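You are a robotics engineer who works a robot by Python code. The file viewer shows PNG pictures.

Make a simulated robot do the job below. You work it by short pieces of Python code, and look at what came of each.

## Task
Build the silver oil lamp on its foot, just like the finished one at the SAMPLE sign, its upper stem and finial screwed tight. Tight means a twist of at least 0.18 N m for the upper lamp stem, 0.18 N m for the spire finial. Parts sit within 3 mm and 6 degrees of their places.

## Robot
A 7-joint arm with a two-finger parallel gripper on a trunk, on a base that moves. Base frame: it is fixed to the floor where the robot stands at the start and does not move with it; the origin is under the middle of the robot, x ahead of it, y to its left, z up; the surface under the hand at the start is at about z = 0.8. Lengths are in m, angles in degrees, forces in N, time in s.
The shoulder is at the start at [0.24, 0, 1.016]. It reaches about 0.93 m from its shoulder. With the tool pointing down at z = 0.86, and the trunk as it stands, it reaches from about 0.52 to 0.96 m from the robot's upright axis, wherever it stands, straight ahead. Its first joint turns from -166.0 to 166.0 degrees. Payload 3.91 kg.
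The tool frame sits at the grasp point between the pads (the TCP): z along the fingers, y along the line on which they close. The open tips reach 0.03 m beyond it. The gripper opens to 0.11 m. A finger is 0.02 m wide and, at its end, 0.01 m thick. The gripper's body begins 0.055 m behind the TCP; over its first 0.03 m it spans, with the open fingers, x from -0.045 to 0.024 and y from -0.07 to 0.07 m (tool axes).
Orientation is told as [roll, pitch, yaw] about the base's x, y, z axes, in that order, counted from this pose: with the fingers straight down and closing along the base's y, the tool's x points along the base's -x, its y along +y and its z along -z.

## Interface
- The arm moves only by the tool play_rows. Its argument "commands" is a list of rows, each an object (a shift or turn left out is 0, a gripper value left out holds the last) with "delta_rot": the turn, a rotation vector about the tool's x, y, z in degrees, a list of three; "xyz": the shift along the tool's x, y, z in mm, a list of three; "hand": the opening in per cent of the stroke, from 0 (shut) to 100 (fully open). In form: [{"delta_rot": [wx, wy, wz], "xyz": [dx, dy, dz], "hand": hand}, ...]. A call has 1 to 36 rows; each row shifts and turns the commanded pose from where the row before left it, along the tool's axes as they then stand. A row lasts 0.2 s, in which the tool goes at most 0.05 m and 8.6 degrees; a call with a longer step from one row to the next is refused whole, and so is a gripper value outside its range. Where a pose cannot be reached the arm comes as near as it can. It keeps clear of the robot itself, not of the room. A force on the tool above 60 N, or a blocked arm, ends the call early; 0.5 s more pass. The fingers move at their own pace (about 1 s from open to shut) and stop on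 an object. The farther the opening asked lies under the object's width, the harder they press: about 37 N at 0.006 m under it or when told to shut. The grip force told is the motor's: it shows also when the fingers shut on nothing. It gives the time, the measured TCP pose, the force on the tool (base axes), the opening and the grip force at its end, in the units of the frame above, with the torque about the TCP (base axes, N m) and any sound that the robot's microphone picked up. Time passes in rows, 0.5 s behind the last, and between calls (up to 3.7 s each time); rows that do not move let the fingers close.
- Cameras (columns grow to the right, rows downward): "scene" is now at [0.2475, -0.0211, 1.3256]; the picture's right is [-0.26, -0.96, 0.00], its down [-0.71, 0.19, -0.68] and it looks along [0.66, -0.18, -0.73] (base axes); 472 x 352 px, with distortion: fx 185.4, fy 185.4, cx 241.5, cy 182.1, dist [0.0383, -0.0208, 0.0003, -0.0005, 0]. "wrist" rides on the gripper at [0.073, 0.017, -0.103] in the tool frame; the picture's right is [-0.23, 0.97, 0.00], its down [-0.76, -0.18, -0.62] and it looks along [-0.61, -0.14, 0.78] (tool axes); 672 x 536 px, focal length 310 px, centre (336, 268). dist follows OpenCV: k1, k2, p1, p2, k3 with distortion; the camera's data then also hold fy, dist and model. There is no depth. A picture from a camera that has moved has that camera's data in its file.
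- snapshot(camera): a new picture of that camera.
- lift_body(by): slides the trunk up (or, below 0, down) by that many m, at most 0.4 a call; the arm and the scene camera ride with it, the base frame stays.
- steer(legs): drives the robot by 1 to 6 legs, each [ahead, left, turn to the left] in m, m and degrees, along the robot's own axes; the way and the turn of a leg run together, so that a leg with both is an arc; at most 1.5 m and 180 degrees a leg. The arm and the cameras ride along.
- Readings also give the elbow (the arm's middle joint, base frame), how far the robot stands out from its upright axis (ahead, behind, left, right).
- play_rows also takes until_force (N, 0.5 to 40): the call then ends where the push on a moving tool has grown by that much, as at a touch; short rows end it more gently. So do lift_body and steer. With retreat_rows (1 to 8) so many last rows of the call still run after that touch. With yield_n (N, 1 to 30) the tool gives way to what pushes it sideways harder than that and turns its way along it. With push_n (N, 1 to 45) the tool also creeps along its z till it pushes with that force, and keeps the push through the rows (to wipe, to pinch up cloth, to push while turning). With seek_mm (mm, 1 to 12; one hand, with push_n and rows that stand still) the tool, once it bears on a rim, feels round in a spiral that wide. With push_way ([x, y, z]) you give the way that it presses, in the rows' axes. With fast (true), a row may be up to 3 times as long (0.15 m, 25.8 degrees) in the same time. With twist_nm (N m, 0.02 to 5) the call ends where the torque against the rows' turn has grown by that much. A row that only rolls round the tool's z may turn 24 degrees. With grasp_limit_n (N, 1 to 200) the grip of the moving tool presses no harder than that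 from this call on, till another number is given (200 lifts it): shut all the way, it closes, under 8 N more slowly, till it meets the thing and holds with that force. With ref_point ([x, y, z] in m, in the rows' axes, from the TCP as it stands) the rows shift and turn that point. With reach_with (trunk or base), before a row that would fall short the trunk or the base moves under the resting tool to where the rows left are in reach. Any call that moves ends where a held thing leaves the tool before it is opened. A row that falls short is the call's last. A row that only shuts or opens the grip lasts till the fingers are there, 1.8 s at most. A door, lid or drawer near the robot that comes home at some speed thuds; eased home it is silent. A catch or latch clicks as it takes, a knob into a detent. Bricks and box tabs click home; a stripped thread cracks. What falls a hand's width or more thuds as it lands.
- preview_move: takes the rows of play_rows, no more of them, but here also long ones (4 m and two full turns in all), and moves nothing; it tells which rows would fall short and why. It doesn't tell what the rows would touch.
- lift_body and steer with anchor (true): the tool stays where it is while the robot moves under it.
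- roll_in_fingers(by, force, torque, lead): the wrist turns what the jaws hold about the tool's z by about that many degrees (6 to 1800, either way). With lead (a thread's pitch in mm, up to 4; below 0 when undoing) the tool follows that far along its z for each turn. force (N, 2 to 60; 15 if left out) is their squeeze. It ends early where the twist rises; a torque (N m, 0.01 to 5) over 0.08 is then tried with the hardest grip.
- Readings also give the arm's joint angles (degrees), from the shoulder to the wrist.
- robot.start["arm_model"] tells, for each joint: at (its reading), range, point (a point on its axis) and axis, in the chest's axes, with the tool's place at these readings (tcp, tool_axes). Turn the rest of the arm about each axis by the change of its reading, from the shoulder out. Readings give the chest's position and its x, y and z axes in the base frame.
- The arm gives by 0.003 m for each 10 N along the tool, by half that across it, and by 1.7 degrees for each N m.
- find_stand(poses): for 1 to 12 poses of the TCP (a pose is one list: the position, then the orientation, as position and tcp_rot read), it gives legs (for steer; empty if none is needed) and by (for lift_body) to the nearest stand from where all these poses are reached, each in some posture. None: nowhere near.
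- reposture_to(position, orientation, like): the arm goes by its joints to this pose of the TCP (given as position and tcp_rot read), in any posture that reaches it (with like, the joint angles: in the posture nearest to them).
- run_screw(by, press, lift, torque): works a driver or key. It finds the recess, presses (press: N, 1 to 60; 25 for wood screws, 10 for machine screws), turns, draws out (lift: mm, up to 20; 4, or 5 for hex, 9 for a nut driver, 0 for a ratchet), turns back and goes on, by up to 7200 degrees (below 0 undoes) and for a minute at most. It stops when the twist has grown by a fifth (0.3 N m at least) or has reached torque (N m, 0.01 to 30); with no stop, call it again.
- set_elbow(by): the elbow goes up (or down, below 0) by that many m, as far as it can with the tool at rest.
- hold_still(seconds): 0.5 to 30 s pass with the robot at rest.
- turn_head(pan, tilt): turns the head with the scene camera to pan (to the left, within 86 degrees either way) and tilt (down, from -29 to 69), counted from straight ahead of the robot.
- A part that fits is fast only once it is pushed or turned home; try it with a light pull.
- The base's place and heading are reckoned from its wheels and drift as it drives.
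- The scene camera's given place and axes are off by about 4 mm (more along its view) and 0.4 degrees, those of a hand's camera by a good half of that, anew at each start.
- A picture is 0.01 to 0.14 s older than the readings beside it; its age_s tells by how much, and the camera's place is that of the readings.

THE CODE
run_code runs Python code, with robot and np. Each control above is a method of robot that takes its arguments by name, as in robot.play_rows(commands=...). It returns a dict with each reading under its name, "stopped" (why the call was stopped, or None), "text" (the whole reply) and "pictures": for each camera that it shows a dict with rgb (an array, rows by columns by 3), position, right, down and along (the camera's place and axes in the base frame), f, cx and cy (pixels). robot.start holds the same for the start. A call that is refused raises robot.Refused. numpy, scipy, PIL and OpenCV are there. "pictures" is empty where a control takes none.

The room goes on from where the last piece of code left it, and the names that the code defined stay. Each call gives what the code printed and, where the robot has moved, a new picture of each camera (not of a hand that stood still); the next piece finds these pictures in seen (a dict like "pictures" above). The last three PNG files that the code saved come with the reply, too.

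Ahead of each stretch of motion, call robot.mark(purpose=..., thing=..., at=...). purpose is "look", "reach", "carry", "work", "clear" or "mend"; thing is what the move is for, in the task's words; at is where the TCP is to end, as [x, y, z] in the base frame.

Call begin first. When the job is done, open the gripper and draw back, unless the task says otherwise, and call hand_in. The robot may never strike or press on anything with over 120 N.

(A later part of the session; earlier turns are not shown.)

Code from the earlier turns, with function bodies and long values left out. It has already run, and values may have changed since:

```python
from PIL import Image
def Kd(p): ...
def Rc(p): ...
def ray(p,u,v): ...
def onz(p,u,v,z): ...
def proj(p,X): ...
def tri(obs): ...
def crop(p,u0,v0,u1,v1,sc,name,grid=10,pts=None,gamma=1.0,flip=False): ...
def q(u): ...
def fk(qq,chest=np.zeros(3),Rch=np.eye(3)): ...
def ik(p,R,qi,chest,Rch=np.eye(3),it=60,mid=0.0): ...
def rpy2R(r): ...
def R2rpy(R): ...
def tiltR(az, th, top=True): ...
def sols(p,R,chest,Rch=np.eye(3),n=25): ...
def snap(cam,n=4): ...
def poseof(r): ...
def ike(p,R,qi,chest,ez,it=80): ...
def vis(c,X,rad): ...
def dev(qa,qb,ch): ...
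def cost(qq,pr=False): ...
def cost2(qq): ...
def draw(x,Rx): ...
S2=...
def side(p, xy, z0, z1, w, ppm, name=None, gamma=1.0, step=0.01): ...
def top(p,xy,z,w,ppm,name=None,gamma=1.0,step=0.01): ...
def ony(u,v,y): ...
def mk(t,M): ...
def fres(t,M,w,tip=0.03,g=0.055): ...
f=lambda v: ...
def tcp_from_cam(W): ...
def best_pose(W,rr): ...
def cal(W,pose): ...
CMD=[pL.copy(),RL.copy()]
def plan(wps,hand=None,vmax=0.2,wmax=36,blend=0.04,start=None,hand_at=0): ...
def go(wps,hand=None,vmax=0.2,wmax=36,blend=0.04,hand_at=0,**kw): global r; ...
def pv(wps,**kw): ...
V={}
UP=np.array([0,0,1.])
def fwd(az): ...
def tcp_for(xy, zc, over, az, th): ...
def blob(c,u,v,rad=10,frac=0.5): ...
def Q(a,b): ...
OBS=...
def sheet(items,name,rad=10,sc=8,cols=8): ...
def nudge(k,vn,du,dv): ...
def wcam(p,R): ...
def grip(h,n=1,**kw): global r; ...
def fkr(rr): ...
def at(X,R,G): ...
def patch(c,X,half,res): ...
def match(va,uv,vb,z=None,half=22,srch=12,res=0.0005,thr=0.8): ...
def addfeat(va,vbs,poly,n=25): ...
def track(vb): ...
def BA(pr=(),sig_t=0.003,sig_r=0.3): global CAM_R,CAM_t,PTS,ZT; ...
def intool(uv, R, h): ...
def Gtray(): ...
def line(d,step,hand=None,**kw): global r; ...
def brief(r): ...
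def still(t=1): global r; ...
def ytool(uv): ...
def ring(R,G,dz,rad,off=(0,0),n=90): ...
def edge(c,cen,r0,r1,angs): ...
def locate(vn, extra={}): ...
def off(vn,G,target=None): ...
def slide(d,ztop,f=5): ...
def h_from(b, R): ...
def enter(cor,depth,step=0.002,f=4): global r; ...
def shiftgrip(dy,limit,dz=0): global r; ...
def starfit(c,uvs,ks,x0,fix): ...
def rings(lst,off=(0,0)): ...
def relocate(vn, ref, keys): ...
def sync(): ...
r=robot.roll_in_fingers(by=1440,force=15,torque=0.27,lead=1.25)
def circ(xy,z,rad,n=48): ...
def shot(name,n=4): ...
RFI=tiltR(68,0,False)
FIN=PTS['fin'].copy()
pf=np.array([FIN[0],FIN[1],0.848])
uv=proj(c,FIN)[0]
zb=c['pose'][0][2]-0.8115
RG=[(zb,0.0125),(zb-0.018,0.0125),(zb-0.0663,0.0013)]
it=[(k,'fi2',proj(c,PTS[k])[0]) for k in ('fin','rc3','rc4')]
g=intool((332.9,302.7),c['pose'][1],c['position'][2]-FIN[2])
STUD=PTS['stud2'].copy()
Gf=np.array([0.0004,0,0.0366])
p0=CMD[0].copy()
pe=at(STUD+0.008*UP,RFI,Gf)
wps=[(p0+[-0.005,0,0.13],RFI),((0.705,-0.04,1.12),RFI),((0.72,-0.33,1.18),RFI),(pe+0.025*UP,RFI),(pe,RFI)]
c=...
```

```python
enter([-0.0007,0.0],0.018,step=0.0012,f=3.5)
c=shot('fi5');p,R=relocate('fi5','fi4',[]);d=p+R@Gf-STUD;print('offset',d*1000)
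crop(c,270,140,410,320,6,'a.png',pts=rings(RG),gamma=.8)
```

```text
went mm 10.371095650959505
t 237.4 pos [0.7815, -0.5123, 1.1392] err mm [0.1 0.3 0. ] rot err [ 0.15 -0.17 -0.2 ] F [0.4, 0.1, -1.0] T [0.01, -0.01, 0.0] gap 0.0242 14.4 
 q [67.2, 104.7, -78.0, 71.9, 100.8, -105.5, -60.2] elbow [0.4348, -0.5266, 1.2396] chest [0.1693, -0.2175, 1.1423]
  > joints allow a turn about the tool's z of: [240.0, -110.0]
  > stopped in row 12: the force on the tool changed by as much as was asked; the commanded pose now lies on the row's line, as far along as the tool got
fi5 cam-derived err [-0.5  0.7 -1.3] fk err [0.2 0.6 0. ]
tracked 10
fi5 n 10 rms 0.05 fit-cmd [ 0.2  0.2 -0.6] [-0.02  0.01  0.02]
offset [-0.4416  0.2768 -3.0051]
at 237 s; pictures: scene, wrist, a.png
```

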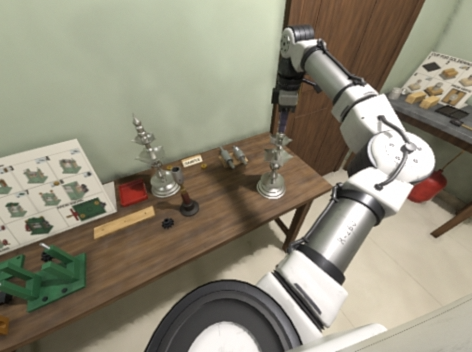

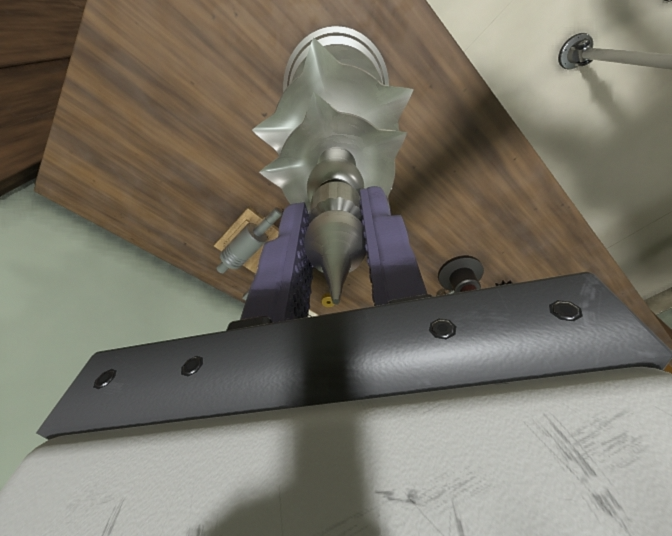

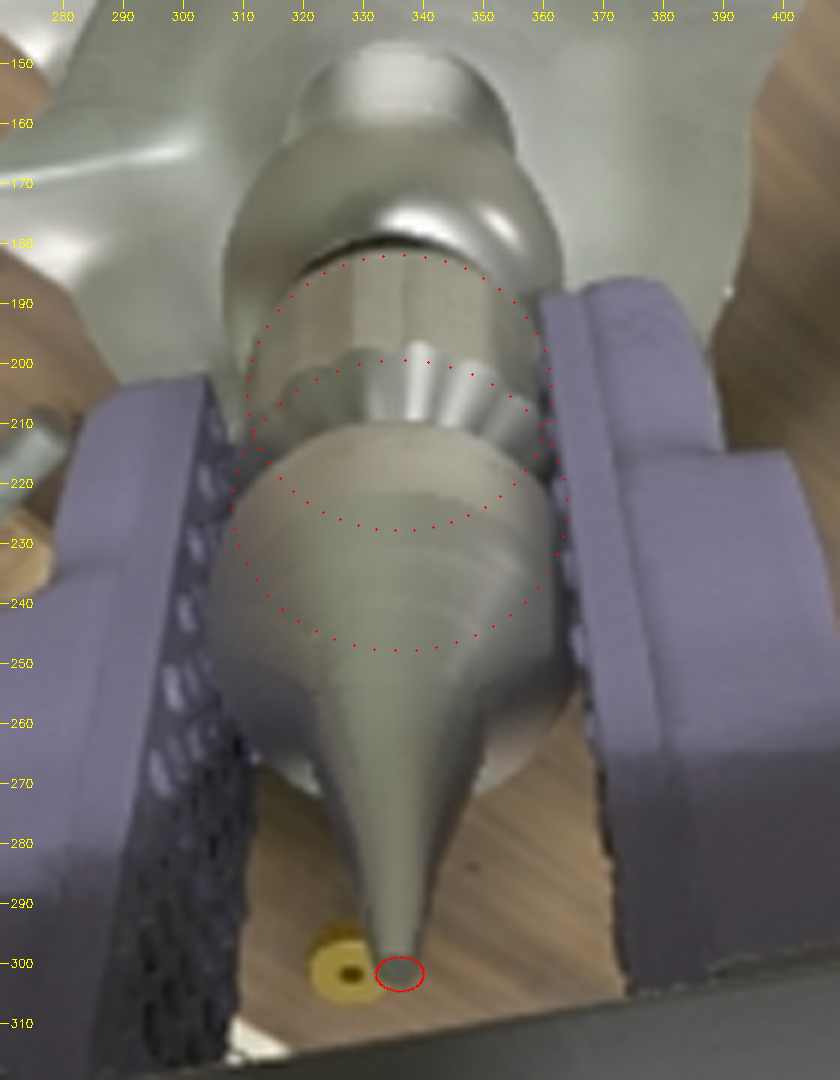

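```python
robot.mark(purpose="work",thing="screw the spire finial tight",at=(CMD[0]-0.008*UP).tolist())
rows=[{"xyz":(1000*RFI.T@[0.0003,-0.0002,0]).tolist()}]+[{"delta_rot":[0,0,15]}]*10
r=robot.play_rows(commands=rows,push_n=4,twist_nm=0.15);print(r['text']);sync()
c=shot('fi6');p,R=relocate('fi6','fi5',[]);d=p+R@Gf-STUD;print('offset',d*1000)
crop(c,270,140,410,320,6,'a.png',pts=rings(RG),gamma=.8)
```

```text
time_s: 240.0
position: [0.7825, -0.5138, 1.1342]
tcp_rot: [0.1, -0.2, -82.0]
wrist_force: [3.8, -2.5, 5.1]
ft_torque: [0.02, 0.07, -0.03]
finger_gap: 0.0242
grip_force: 14.5
joint angles: [67.3, 104.1, -77.9, 72.2, 99.9, -105.5, 89.7]
elbow: [0.4338, -0.5248, 1.2376]
joints allow a turn about the tool's z of: [90.0, -260.0]
trunk travel left (down, up): [-0.657, 0.026]
robot x, y, heading: [0.0331, -0.2159, -0.2]
stands out: [0.812, 0.34, 0.34, 0.377]
chest position: [0.1692, -0.2177, 1.1424]
chest axes: [[1.0, -0.0019, 0.0], [0.0019, 1.0, 0.0002], [0.0, -0.0002, 1.0]]
head pan, tilt: [-15.2, 47.2]
fi6 cam-derived err [0.5 1.2 0.7] fk err [-1.1 -0.5  0.5]
tracked 11
fi6 n 11 rms 0.04 fit-cmd [-0.2  0.5  0.2] [ 0.02  0.05 -0.01]
offset [ 0.4031 -0.0175 -7.1785]
at 240 s; pictures: scene, wrist, a.png
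```

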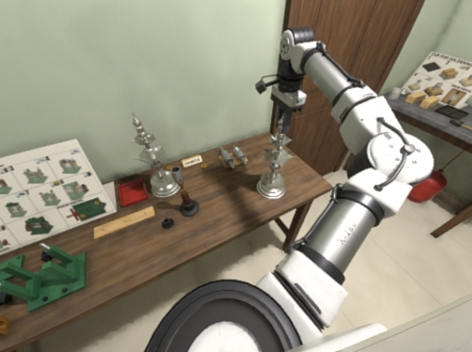

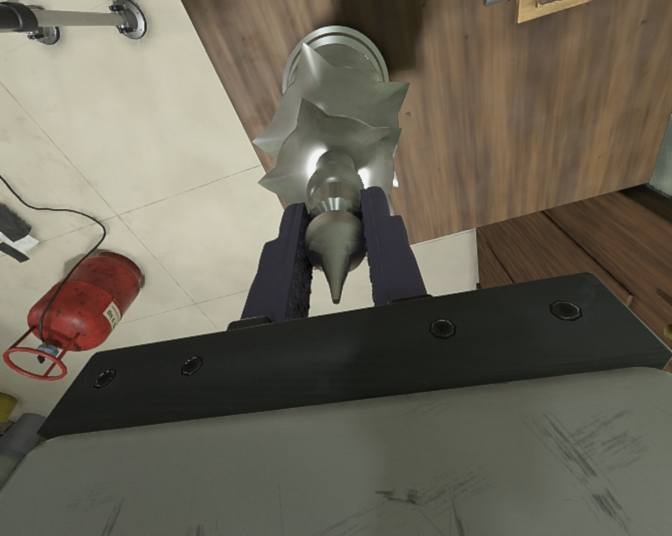

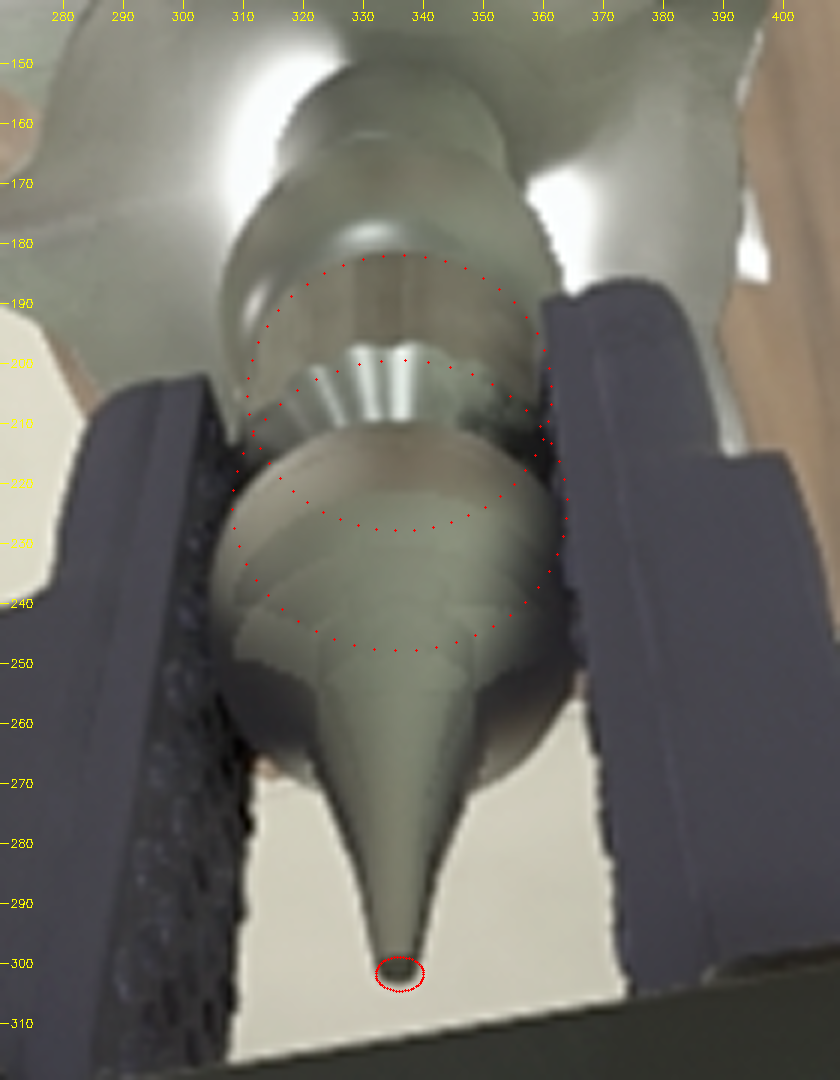

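```python
r=robot.roll_in_fingers(by=1500,force=15,torque=0.27,lead=1.25);print(r['text']);sync()
c=shot('fi7');c['pose']=c['meas'];c.update(wcam(*c['pose']));p,R=relocate('fi7','fi6',[])
crop(c,240,20,440,320,4,'a.png',grid=20,pts=proj(c,np.vstack([circ(STUD,1.094,0.0128),circ(STUD,1.1603,0.0013)])),gamma=.8)
crop(c,290,160,390,320,7,'b.png',pts=proj(c,np.vstack([circ(STUD,1.094,0.0128),circ(STUD,1.1603,0.0013)])),gamma=.8)
```

```text
time_s: 304.0
position: [0.7806, -0.5127, 1.1306]
tcp_rot: [0.1, 0.1, 25.7]
wrist_force: [-0.1, -1.2, -0.5]
mean force: [-0.13, 0.07, -0.16]
ft_torque: [-0.03, 0.0, 0.03]
finger_gap: 0.0381
grip_force: 0.1
joint angles: [63.7, 93.5, -63.6, 72.4, 85.1, -116.3, -17.4]
elbow: [0.4557, -0.525, 1.1812]
trunk travel left (down, up): [-0.657, 0.026]
robot x, y, heading: [0.0331, -0.2159, -0.2]
stands out: [0.801, 0.34, 0.34, 0.377]
chest position: [0.1692, -0.2175, 1.1423]
chest axes: [[1.0, -0.0019, 0.0], [0.0019, 1.0, 0.0], [0.0, 0.0, 1.0]]
head pan, tilt: [-15.2, 47.2]
fingers rolled: 1330.0
strokes: 10
stopped: the twist at the wrist rose to the torque asked for
fi7 cam-derived err [ 1.3 -0.2 -1.3] fk err [ 0.7 -0.8  0.6]
tracked 13
fi7 n 13 rms 0.04 fit-cmd [ 0.8 -0.5 -0.8] [-0.04 -0.01  0.01]
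at 304 s; pictures: scene, wrist, a.png, b.png
```

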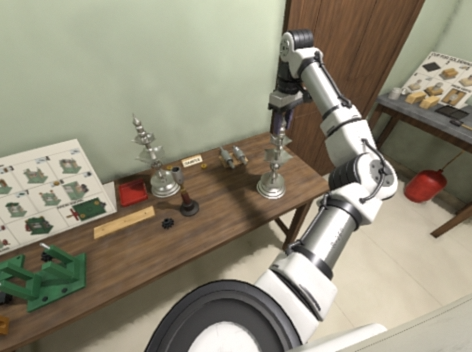

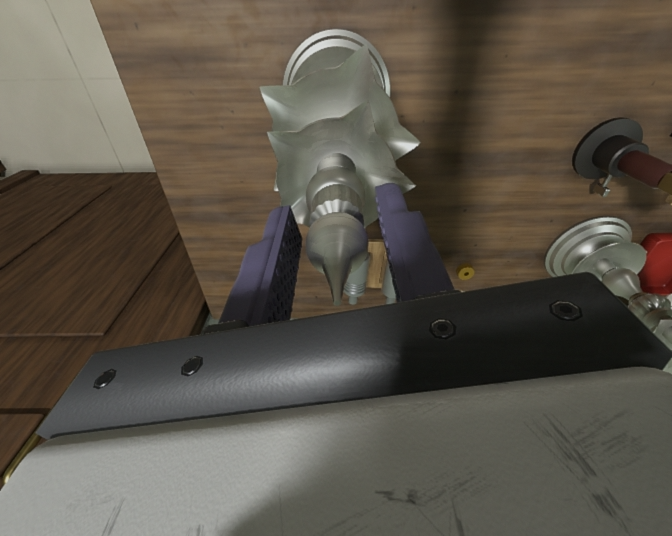

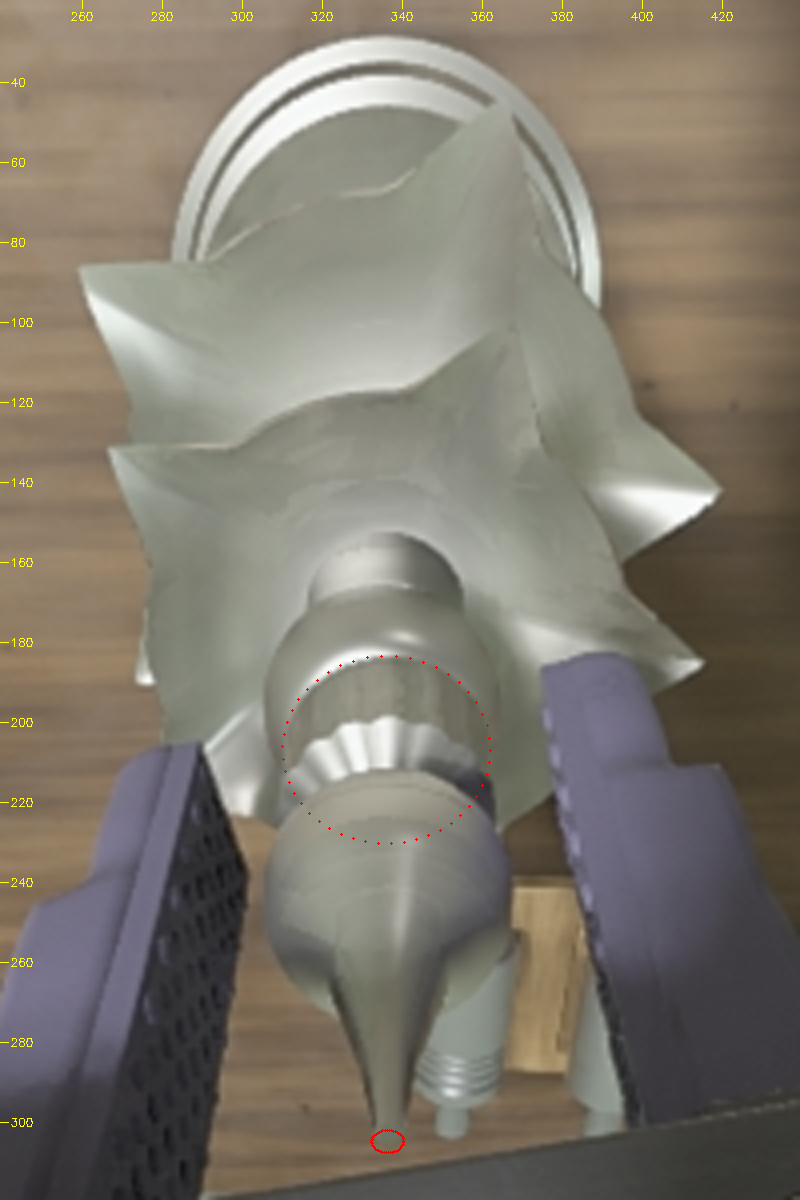

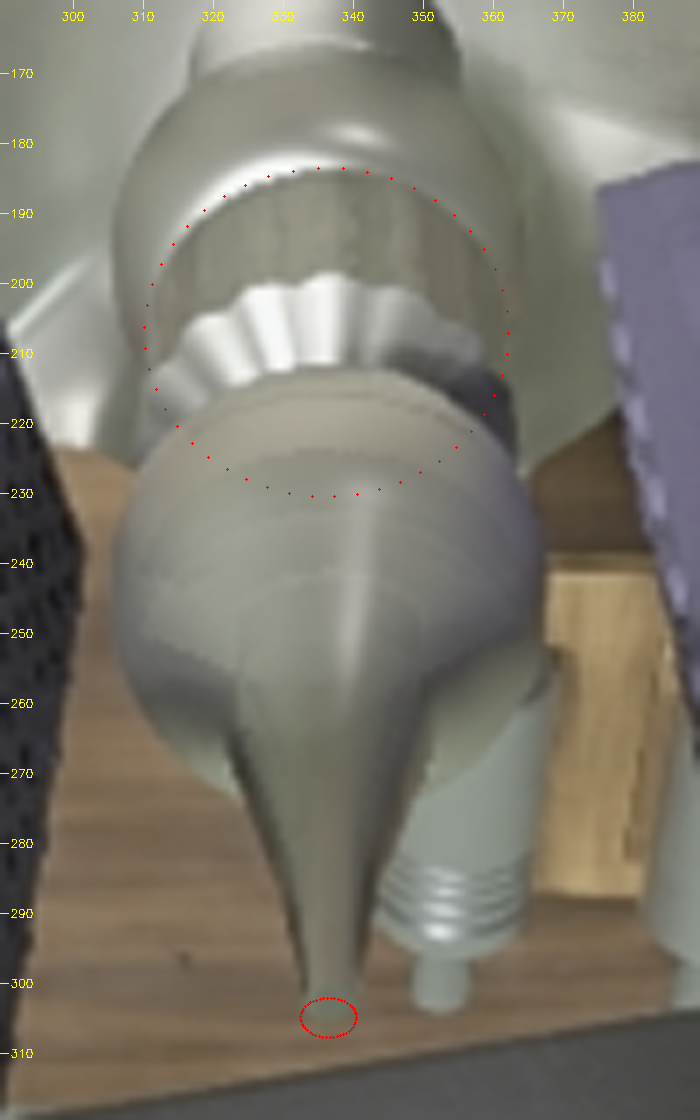

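```python
p0=CMD[0].copy();Rn=CMD[1].copy()
wps=[(p0+0.045*UP-0.03*fwd(25.7),Rn),(p0+0.06*UP-0.16*fwd(18),tiltR(18,28,False))]
pv(wps)
robot.mark(purpose="clear",thing="finished oil lamp",at=wps[-1][0].tolist())
go(wps,hand=100,vmax=0.13,blend=0.015)
c=shot('end');c['pose']=c['meas'];c.update(wcam(*c['pose']));track('end');locate('end')
Image.fromarray(np.hstack([side(c,STUD,0.78,1.18,0.09,3000,step=0.02),side(V['w2'],(0.9203,-0.0496),0.78,1.18,0.09,3000,step=0.02)])).save('a.png')
Se=snap('scene');Image.fromarray(np.vstack([crop(S2,0,105,340,310,4,None,grid=0),crop(Se,0,105,340,310,4,None,grid=0)])).save('b.png')
```

```text
8 every row is in reach
t 306.2 pos [0.6296, -0.562, 1.1916] err mm [1.2 0.1 1. ] rot err [-0.15  0.16  0.35] F [0.2, -0.1, 0.4] T [-0.02, 0.01, 0.03] gap 0.1101 0.1 
 q [100.4, 93.0, -57.1, 100.2, 106.8, -94.7, -12.7] elbow [0.232, -0.5738, 1.1805] chest [0.1692, -0.2175, 1.1419]
  > joints allow a turn about the tool's z of: [160.0, -160.0]
end cam-derived err [1.1 0.4 1.1] fk err [-0.2 -0.2  1.8]
tracked 11
end n 11 rms 0.08 fit-cmd [ 0.  -0.1  1.2] [-0.04  0.02 -0.  ]
at 306 s; pictures: scene, wrist, a.png, b.png
```

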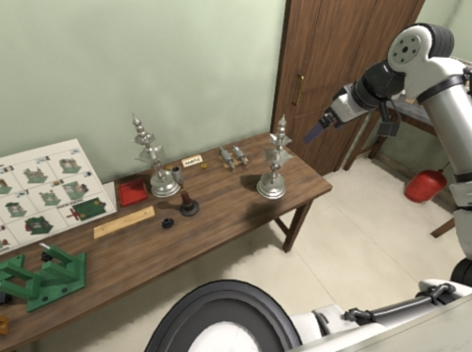

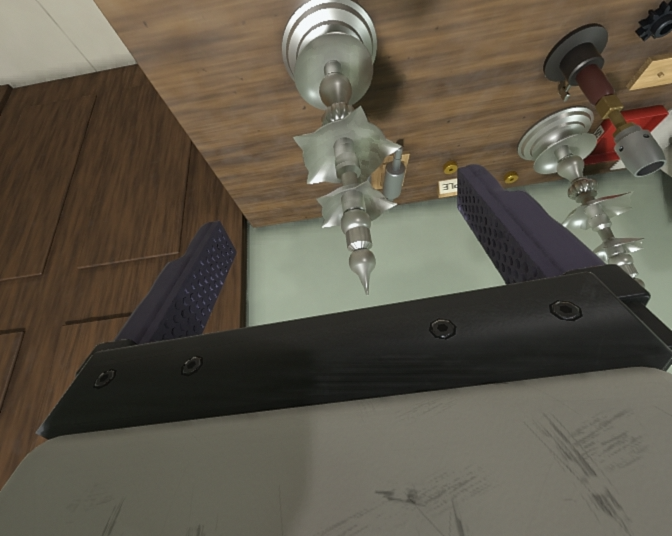

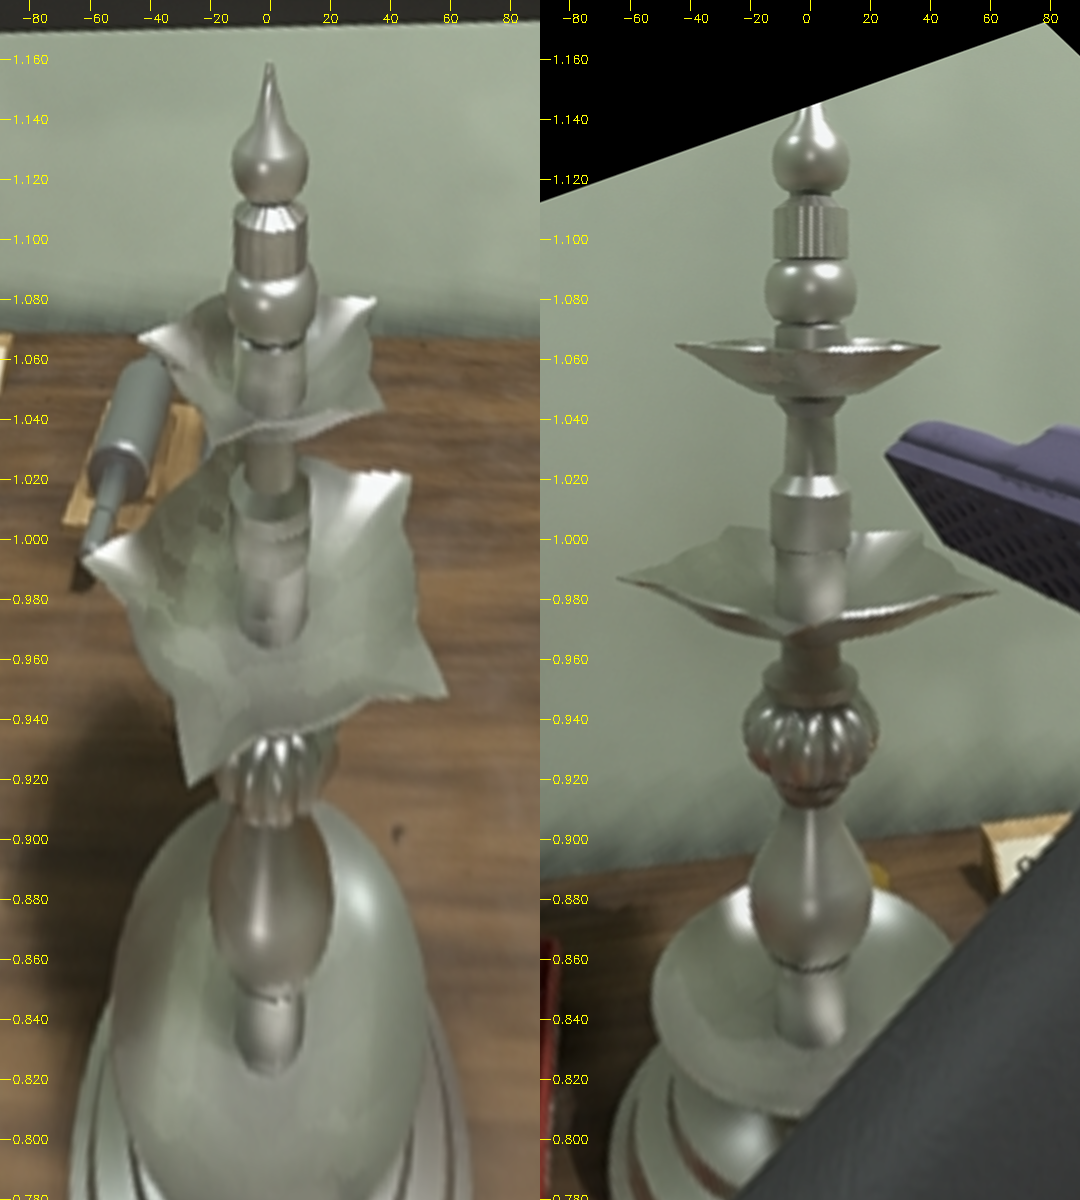

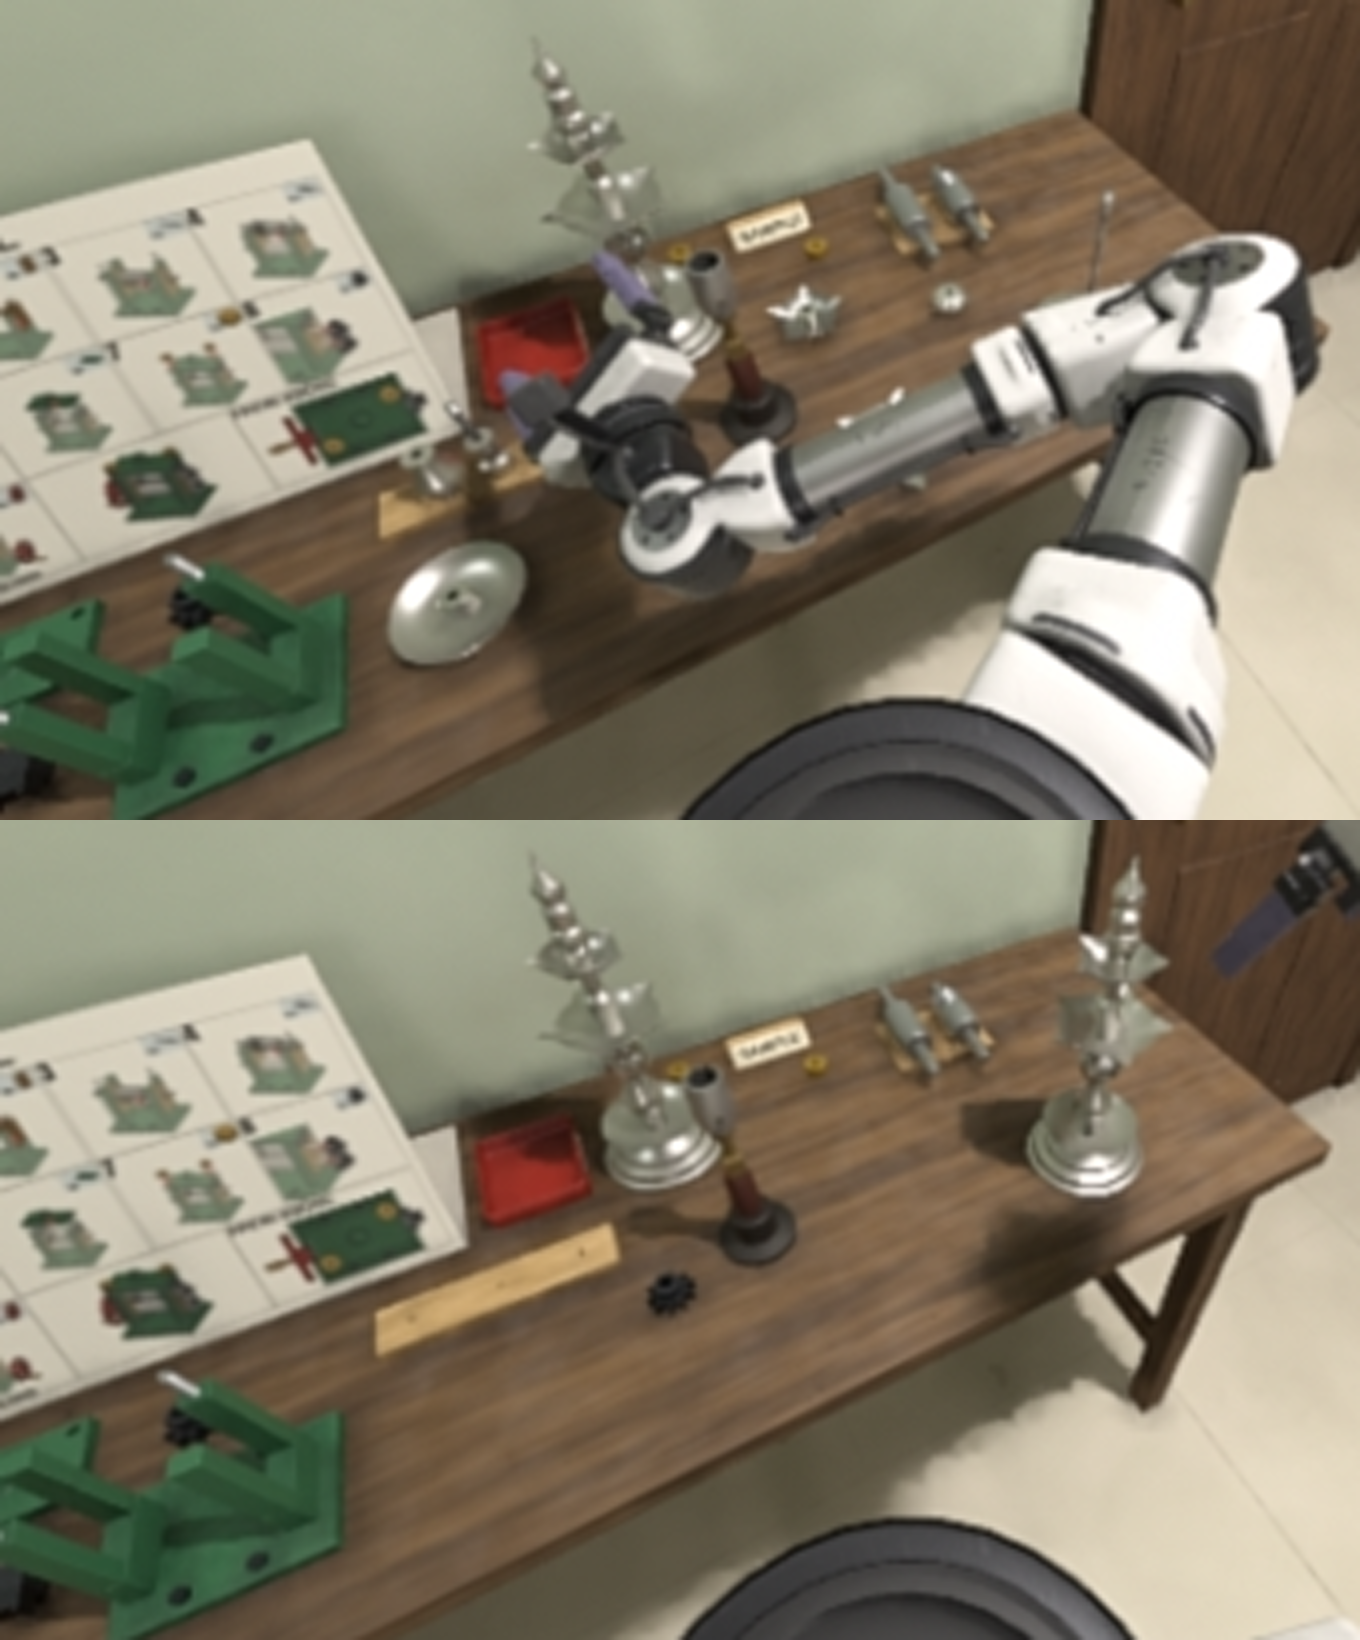

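Request:
hand_in()

```text
Handed in.
```

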